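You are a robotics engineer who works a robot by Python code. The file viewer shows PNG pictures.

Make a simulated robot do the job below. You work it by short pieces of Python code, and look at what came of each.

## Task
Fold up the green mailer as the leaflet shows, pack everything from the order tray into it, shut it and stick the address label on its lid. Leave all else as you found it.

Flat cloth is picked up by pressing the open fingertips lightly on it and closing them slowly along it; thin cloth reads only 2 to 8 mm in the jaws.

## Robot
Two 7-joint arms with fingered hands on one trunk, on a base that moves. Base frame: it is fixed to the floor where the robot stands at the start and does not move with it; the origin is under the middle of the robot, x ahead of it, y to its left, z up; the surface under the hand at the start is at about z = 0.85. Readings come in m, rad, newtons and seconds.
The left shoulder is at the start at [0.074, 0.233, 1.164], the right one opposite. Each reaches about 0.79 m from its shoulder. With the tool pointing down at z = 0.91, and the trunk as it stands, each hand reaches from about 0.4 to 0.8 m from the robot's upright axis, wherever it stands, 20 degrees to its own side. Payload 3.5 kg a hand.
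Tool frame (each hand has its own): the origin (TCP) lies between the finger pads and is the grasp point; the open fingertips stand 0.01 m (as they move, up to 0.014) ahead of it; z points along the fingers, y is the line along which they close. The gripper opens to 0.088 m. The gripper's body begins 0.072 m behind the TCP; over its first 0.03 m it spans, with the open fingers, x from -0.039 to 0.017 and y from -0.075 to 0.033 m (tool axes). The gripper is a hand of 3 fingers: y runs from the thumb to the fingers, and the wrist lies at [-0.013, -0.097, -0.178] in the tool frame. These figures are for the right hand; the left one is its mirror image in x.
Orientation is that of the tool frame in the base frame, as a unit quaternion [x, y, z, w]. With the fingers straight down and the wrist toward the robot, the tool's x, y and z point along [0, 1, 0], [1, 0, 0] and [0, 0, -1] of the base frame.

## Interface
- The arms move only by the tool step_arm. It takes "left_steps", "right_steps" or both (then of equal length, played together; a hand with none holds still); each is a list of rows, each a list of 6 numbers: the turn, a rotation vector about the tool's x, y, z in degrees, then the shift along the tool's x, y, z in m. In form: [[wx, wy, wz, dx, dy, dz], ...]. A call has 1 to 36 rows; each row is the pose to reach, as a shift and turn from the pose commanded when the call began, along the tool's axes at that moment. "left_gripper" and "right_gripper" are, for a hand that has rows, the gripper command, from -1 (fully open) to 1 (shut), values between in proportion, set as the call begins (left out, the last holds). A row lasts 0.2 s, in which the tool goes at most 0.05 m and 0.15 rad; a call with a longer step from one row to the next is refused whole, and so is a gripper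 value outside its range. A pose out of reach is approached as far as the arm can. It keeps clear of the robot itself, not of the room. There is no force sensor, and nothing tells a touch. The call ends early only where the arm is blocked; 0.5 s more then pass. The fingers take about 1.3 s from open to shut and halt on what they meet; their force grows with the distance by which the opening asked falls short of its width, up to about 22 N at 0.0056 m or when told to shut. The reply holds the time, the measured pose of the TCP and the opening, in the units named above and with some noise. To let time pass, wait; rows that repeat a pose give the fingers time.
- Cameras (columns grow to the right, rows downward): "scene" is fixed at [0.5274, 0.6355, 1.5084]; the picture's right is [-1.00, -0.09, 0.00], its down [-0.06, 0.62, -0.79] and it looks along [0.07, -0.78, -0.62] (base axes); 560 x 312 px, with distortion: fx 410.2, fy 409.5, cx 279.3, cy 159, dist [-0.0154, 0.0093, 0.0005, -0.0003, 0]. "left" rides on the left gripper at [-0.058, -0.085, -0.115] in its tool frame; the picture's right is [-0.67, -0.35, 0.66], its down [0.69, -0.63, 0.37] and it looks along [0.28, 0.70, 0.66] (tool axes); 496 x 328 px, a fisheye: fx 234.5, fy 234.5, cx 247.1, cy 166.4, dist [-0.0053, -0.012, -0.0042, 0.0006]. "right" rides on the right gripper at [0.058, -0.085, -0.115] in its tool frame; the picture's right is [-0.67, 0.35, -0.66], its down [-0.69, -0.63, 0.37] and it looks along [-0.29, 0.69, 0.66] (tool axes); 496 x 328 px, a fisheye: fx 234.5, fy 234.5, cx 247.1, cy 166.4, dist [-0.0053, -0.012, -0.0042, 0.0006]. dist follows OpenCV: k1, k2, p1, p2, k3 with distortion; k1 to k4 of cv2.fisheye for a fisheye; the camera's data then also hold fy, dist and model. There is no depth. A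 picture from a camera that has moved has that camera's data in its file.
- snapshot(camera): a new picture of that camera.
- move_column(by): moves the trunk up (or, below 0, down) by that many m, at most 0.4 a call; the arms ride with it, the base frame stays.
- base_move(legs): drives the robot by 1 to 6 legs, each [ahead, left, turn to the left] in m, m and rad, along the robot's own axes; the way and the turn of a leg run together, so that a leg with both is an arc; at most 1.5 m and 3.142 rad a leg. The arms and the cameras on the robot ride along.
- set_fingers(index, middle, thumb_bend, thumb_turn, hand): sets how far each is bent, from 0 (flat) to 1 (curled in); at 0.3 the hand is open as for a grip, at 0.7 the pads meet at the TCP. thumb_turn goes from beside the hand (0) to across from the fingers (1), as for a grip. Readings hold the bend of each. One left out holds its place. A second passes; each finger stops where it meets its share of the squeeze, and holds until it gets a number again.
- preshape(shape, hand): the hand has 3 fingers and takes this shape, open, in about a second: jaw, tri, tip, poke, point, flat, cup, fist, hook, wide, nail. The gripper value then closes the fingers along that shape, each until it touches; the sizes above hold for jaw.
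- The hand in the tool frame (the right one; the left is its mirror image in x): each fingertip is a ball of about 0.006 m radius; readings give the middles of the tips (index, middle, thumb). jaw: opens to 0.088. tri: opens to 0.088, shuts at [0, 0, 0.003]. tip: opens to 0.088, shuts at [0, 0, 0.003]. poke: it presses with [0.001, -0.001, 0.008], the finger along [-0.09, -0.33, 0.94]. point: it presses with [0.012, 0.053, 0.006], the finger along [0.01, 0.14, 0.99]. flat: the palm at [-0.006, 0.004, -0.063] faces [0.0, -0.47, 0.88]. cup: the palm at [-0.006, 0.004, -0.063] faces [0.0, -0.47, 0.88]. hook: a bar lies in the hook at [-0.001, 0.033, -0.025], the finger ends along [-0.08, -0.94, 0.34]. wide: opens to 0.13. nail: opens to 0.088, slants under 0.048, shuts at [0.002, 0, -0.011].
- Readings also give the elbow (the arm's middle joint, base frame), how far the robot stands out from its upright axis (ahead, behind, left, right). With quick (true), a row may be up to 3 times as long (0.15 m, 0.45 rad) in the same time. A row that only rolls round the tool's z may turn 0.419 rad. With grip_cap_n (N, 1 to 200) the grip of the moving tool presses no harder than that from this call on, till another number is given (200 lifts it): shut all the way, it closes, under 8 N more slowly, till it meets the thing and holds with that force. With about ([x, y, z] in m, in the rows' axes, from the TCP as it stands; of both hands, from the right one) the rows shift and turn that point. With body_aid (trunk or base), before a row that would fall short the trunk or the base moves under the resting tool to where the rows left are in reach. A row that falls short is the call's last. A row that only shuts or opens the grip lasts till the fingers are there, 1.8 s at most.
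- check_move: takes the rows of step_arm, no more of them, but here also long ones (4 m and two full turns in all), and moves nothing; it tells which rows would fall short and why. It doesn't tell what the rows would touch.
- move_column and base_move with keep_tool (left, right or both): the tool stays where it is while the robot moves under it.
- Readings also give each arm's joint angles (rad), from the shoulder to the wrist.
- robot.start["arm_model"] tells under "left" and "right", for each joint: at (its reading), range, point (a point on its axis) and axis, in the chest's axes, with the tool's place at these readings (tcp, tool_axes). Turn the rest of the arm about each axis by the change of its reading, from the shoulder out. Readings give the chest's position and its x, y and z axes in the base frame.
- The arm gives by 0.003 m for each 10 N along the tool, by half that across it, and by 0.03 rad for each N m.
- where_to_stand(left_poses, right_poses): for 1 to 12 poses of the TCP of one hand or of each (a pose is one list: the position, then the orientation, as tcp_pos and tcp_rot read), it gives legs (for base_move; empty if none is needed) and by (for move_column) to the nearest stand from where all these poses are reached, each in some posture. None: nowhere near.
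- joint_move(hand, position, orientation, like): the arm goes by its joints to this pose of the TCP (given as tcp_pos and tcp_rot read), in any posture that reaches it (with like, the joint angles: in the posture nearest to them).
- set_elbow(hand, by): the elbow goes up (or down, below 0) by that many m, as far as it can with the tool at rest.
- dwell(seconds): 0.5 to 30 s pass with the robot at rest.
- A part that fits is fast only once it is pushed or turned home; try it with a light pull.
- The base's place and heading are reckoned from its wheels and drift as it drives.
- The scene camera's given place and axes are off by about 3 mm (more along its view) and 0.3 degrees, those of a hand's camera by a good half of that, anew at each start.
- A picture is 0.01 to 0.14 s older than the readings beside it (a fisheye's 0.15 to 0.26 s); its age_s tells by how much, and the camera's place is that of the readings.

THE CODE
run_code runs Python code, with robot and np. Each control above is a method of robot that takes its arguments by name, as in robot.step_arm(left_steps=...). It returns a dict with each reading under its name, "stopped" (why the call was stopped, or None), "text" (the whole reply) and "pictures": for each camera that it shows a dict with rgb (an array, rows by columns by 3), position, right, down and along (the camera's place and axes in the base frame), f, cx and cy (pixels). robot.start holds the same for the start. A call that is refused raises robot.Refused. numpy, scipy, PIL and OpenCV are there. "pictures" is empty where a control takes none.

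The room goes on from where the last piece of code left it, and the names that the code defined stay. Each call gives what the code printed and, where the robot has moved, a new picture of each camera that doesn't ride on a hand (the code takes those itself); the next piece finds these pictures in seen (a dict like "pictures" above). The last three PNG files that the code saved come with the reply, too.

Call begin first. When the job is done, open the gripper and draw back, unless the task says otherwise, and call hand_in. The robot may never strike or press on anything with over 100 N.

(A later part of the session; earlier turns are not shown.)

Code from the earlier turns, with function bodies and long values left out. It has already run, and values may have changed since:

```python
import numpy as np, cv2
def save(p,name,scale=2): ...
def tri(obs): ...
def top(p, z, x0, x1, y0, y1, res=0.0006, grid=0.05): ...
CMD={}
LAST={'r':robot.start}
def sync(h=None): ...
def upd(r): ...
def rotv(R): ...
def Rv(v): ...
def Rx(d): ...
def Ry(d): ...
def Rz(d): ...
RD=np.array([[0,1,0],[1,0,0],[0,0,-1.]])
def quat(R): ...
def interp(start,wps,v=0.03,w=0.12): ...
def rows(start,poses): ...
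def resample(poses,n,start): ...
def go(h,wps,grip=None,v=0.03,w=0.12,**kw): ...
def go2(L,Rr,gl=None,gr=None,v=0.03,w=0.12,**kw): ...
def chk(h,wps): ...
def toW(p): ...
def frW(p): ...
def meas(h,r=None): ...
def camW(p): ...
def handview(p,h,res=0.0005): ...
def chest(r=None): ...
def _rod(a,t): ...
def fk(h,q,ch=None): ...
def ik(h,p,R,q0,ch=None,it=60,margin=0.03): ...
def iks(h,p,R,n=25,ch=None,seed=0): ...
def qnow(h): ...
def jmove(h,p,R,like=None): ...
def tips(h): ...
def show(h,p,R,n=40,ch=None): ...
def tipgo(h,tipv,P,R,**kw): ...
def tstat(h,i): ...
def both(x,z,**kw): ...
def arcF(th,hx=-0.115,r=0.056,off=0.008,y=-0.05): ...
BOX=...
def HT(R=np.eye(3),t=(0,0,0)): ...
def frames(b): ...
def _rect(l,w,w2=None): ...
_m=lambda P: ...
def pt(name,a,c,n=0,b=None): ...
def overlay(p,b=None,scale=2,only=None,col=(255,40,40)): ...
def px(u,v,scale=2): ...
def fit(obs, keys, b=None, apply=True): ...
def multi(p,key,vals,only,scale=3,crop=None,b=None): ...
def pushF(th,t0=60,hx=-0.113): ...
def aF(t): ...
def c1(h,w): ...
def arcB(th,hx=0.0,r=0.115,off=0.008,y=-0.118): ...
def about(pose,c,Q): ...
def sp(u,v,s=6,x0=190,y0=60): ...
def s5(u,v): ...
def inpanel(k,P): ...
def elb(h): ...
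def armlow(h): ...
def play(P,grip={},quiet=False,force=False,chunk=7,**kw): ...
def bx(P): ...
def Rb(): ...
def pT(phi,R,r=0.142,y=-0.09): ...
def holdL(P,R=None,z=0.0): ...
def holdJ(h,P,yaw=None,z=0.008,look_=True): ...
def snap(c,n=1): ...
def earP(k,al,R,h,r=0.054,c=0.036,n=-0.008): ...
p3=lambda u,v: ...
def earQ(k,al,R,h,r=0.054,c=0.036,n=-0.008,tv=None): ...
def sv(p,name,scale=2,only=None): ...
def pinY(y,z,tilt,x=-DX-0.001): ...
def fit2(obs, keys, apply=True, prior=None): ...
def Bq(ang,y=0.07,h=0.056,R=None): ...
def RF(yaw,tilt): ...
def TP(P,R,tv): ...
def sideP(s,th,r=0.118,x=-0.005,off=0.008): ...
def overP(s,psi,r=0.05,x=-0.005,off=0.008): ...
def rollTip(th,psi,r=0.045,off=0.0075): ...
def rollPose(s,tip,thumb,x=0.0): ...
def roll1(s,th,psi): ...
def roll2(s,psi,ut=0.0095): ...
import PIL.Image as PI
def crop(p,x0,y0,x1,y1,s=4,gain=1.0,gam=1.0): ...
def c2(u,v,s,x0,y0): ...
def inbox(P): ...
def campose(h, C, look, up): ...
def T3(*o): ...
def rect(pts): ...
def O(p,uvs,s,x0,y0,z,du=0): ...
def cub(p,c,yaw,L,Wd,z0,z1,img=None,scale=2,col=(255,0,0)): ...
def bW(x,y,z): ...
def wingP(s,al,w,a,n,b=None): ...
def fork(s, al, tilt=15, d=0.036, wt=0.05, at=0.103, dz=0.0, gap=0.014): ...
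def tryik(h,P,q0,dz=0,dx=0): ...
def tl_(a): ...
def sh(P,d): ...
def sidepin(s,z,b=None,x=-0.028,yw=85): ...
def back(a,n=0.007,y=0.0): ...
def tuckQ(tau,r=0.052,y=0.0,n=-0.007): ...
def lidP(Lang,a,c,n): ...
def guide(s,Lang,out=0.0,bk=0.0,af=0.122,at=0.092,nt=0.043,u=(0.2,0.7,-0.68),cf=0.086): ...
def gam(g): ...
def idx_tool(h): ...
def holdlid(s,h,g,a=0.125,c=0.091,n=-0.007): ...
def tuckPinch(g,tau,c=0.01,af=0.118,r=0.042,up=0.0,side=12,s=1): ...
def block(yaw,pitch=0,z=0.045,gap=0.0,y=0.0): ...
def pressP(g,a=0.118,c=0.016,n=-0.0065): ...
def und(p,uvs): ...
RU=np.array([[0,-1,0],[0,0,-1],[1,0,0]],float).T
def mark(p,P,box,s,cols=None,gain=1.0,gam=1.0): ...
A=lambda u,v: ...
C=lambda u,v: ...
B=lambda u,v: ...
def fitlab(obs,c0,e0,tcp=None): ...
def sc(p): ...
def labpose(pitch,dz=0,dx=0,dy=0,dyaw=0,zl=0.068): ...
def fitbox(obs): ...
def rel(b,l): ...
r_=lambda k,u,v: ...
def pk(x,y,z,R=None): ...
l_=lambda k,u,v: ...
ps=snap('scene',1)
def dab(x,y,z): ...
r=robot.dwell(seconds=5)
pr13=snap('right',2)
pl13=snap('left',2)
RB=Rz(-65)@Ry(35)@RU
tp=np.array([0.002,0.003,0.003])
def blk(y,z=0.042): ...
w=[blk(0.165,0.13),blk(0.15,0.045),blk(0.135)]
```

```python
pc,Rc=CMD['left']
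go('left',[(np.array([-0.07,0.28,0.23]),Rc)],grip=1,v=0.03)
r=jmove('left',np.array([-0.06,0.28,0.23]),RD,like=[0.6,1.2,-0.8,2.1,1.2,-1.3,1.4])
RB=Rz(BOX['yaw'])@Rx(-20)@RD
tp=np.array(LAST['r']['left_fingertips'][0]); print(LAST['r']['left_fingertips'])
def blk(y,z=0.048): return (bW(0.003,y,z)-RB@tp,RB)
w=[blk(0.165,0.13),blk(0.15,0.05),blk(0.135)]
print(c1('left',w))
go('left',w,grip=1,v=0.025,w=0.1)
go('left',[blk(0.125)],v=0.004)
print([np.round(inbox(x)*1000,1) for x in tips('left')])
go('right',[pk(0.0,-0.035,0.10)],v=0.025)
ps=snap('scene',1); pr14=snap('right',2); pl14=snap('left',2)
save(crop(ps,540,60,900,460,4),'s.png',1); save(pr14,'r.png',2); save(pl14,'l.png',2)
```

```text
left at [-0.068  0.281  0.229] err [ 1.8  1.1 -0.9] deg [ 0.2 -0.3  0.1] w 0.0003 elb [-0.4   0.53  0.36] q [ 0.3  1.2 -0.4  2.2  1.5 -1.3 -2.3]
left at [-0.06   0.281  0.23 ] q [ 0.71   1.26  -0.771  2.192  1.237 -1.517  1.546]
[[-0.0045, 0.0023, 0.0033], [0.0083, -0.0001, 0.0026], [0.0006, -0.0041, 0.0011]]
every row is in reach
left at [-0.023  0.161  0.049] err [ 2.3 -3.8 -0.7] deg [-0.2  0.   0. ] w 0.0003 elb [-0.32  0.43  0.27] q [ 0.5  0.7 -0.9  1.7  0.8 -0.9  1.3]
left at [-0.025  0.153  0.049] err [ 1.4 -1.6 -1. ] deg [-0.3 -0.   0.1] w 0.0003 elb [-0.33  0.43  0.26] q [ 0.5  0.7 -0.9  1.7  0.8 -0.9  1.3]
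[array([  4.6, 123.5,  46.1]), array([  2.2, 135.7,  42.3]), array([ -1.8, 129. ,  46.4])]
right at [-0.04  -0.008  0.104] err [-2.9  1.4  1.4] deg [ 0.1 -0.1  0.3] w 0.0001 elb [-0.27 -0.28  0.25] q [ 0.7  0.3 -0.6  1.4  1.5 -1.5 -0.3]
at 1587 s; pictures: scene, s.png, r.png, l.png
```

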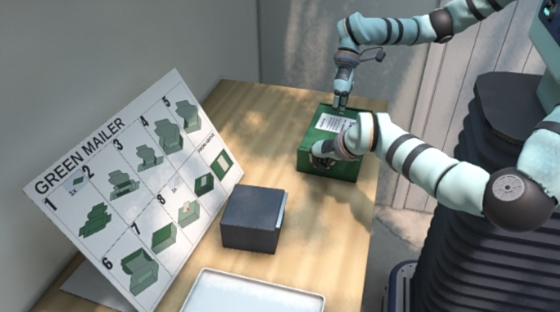

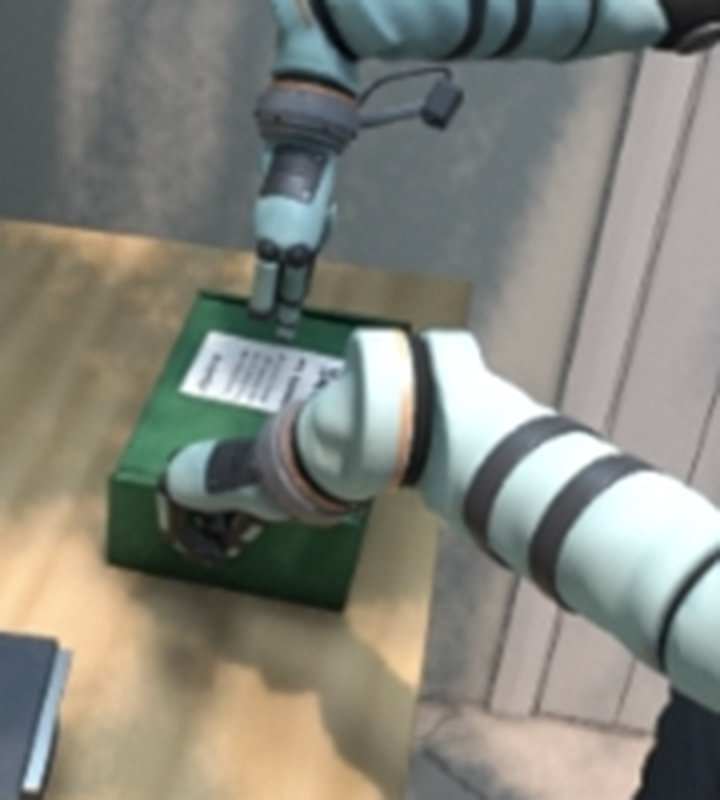

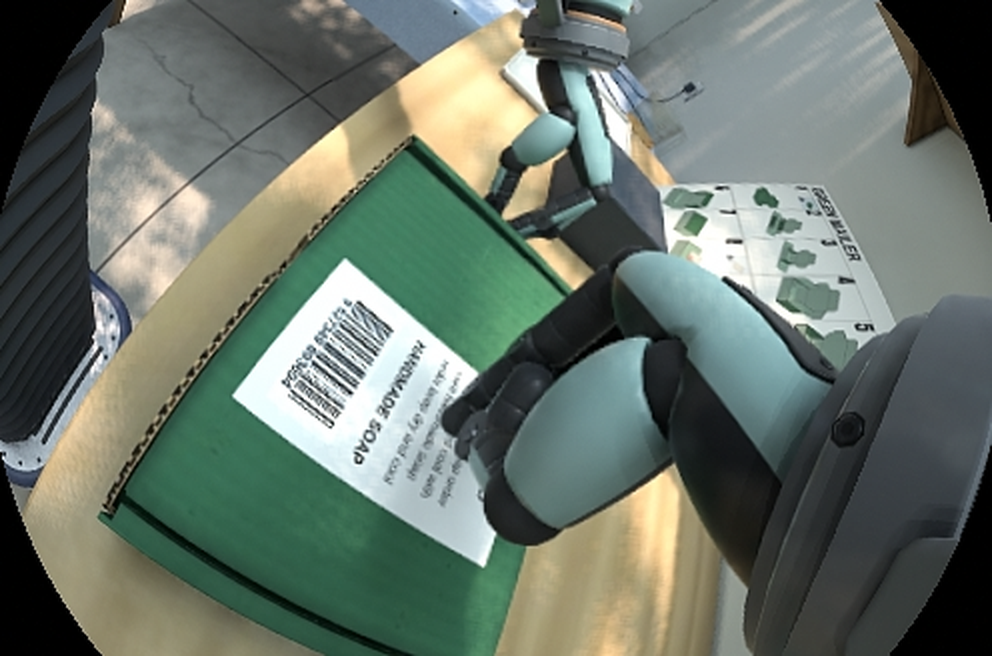

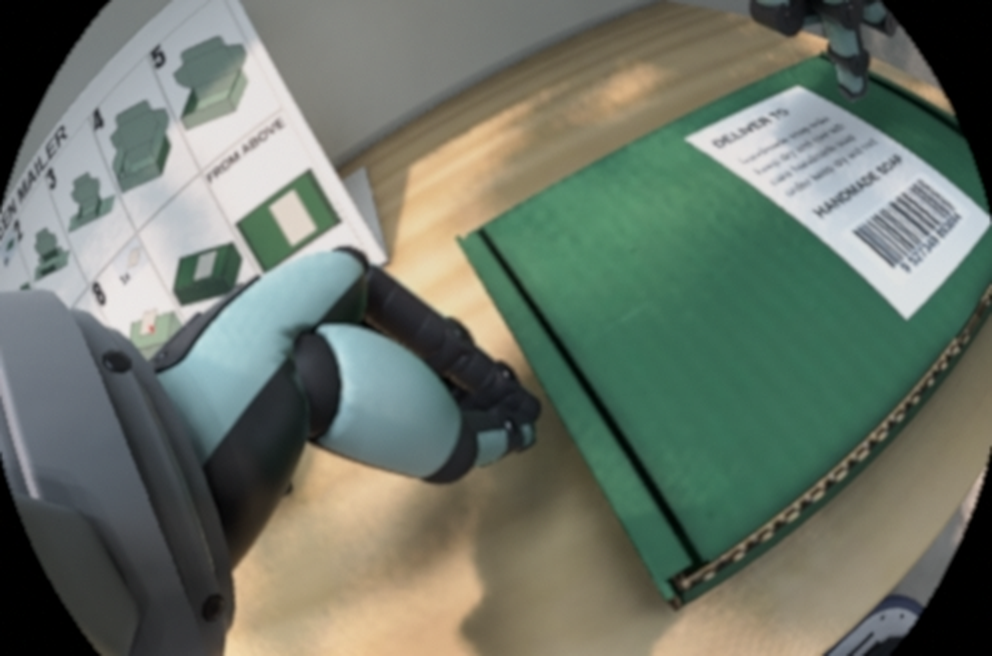

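```python
go('right',[pk(0.002,-0.04,0.081)],v=0.01,quiet=True)
go('right',[pk(0.002,-0.04,0.0725)],v=0.003)
pa=snap('left',2)
go('right',[pk(0.002,-0.022,0.0725)],v=0.004)
print(np.round(inbox(tips('right')[0])*1000,1),[np.round(inbox(x)*1000,1) for x in tips('left')])
pb=snap('left',2)
save(np.vstack([crop(pa,440,30,992,630,3),crop(pb,440,30,992,630,3)]),'l.png',1)
```

```text
right at [-0.036 -0.013  0.079] err [-0.3  1.3  3.7] deg [ 0.3 -0.1  0.1] w 0.0001 elb [-0.28 -0.27  0.25] q [ 0.7  0.3 -0.6  1.3  1.5 -1.4 -0.4]
right at [-0.036  0.004  0.077] err [-1.5  0.3  1.8] deg [0.2 0.1 0.2] w 0.0001 elb [-0.27 -0.26  0.25] q [ 0.7  0.3 -0.6  1.3  1.5 -1.4 -0.4]
[ -0.9 -23.9  75.2] [array([  3.2, 123.2,  47.7]), array([  0.8, 135.5,  43.9]), array([ -3.2, 128.8,  48. ])]
at 1590 s; pictures: scene, l.png
```

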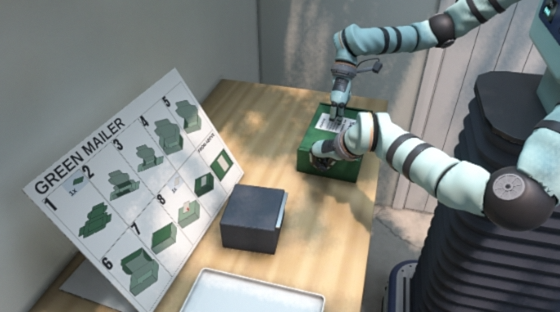

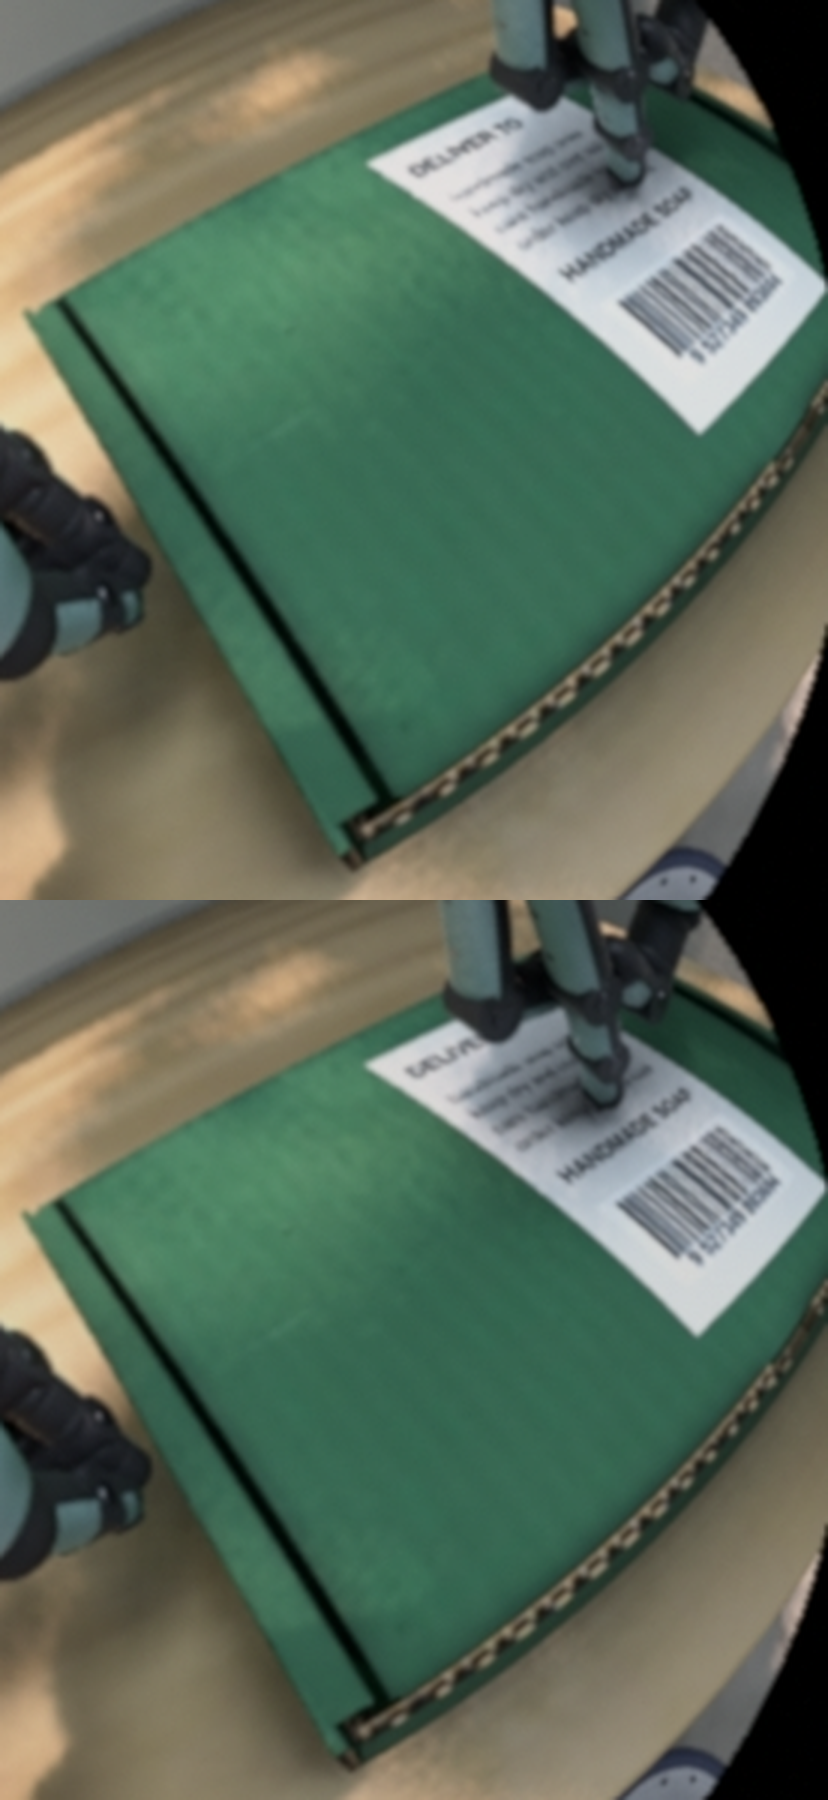

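```python
go('right',[pk(0.002,-0.022,0.10)],v=0.01,quiet=True)
go('left',[blk(0.15,0.05),blk(0.17,0.15)],v=0.02,quiet=True)
wl_=[(np.array([-0.12,0.27,0.24]),RD)]; wr_=[pk(0.0,-0.08,0.18),(np.array([-0.12,-0.22,0.24]),Rz(30)@RD)]
print(c1('left',wl_),c1('right',wr_))
go('left',wl_,grip=-1,v=0.03)
go('right',wr_,v=0.03)
r=robot.preshape(shape='jaw',hand='right'); upd(r)
go('right',[CMD['right']],grip=-1)
r=robot.dwell(seconds=20); upd(r)
print(LAST['r']['left_opening'] if 'left_opening' in LAST['r'] else [k for k in LAST['r']])
ps=snap('scene',2); pr15=snap('right',2); pl15=snap('left',2)
s0=robot.start['pictures']['scene']['rgb']
save(np.vstack([np.array(PI.fromarray(s0).resize((1120,624),PI.LANCZOS)),np.array(PI.fromarray(ps['rgb'].astype(np.uint8)).resize((1120,624),PI.LANCZOS))]),'s.png',1)
save(pr15,'r.png',2); save(pl15,'l.png',2)
```

```text
every row is in reach every row is in reach
left at [-0.119  0.27   0.24 ] err [0.7 0.2 0. ] deg [-0.4  0.   0.1] w 0.0809 elb [-0.35  0.54  0.42] q [ 0.6  1.3 -0.7  2.4  1.3 -1.6  1.7]
right at [-0.122 -0.218  0.238] err [-1.8  2.4 -1.7] deg [ 0.3 -0.1  0.2] w 0.0001 elb [-0.4  -0.47  0.31] q [ 0.3  1.  -0.2  2.3  1.5 -1.6  0.8]
right at [-0.121 -0.217  0.238] err [-1.4  2.5 -1.8] deg [ 0.4 -0.   0.2] w 0.0834 elb [-0.4  -0.47  0.31] q [ 0.3  1.  -0.2  2.3  1.5 -1.6  0.8]
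['stopped', 'text', 'time', 'left_tcp_pos', 'left_tcp_rot', 'left_grip_width', 'left_shape', 'left_bend', 'left_fingertips', 'left_joint angles', 'left_elbow', 'right_tcp_pos', 'right_tcp_rot', 'right_grip_width', 'right_shape', 'right_bend', 'right_fingertips', 'right_joint angles', 'right_elbow', 'trunk travel left (down, up)', 'robot x, y, heading', 'stands out', 'chest position', 'chest axes', 'pictures']
at 1627 s; pictures: scene, s.png, r.png, l.png
```

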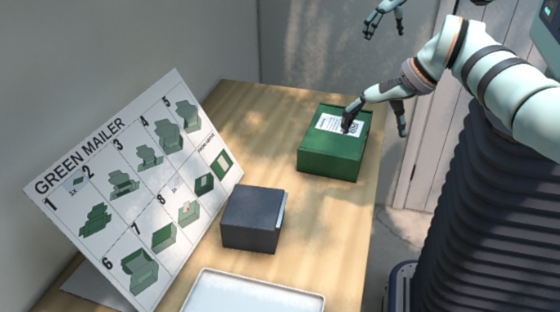

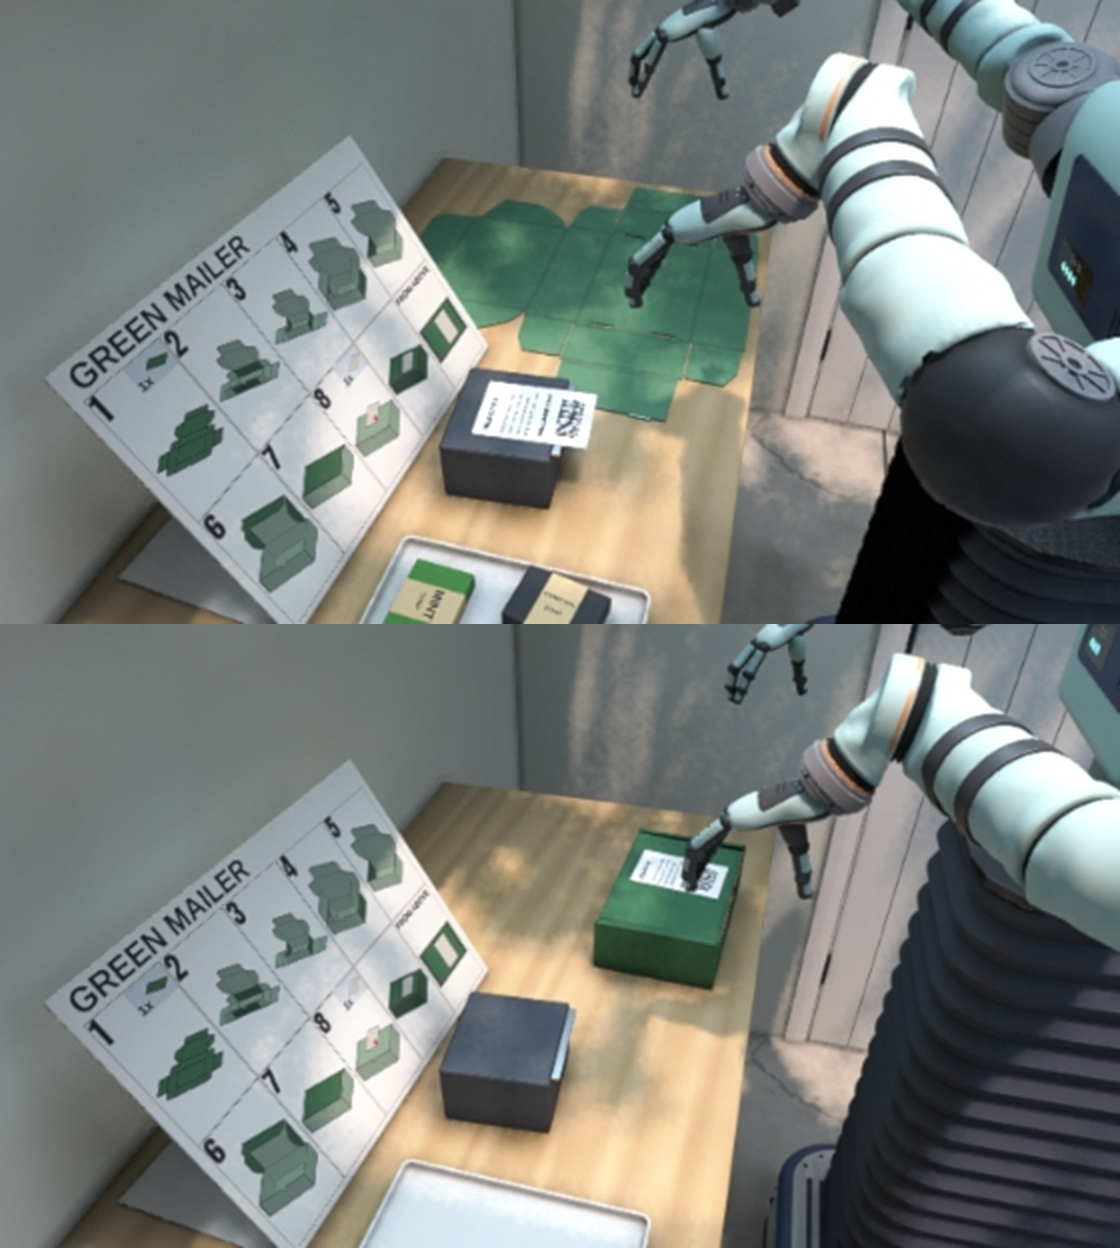

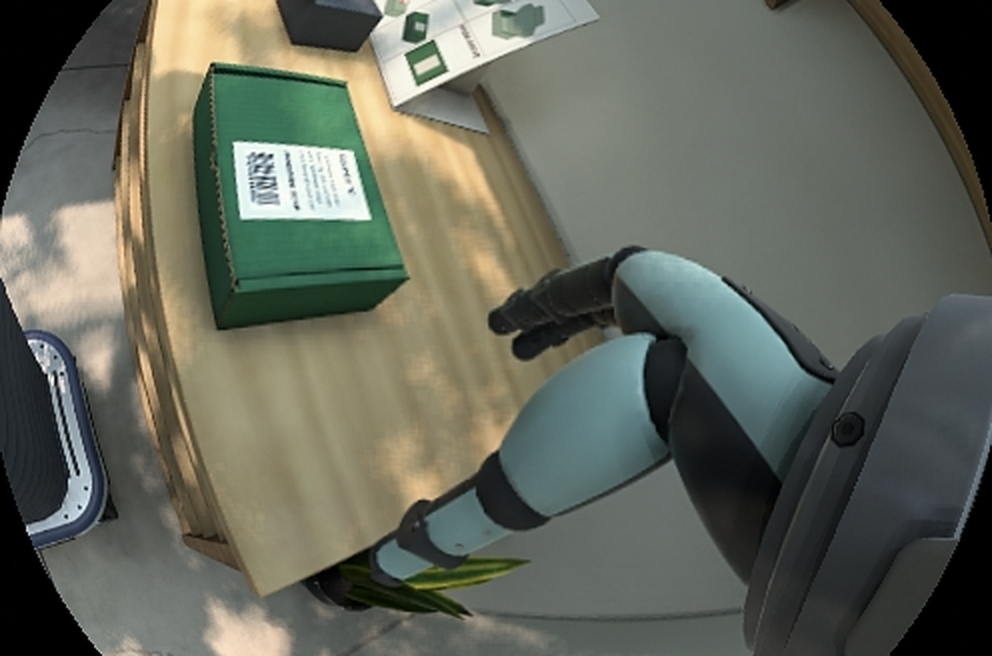

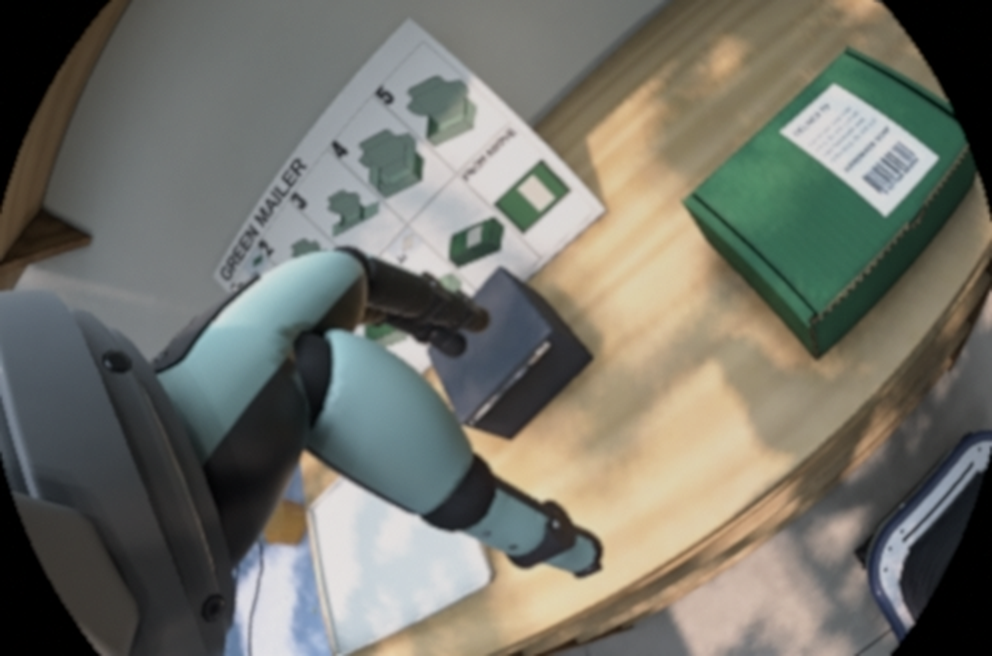

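Request:
hand_in()

```text
Handed in.
```

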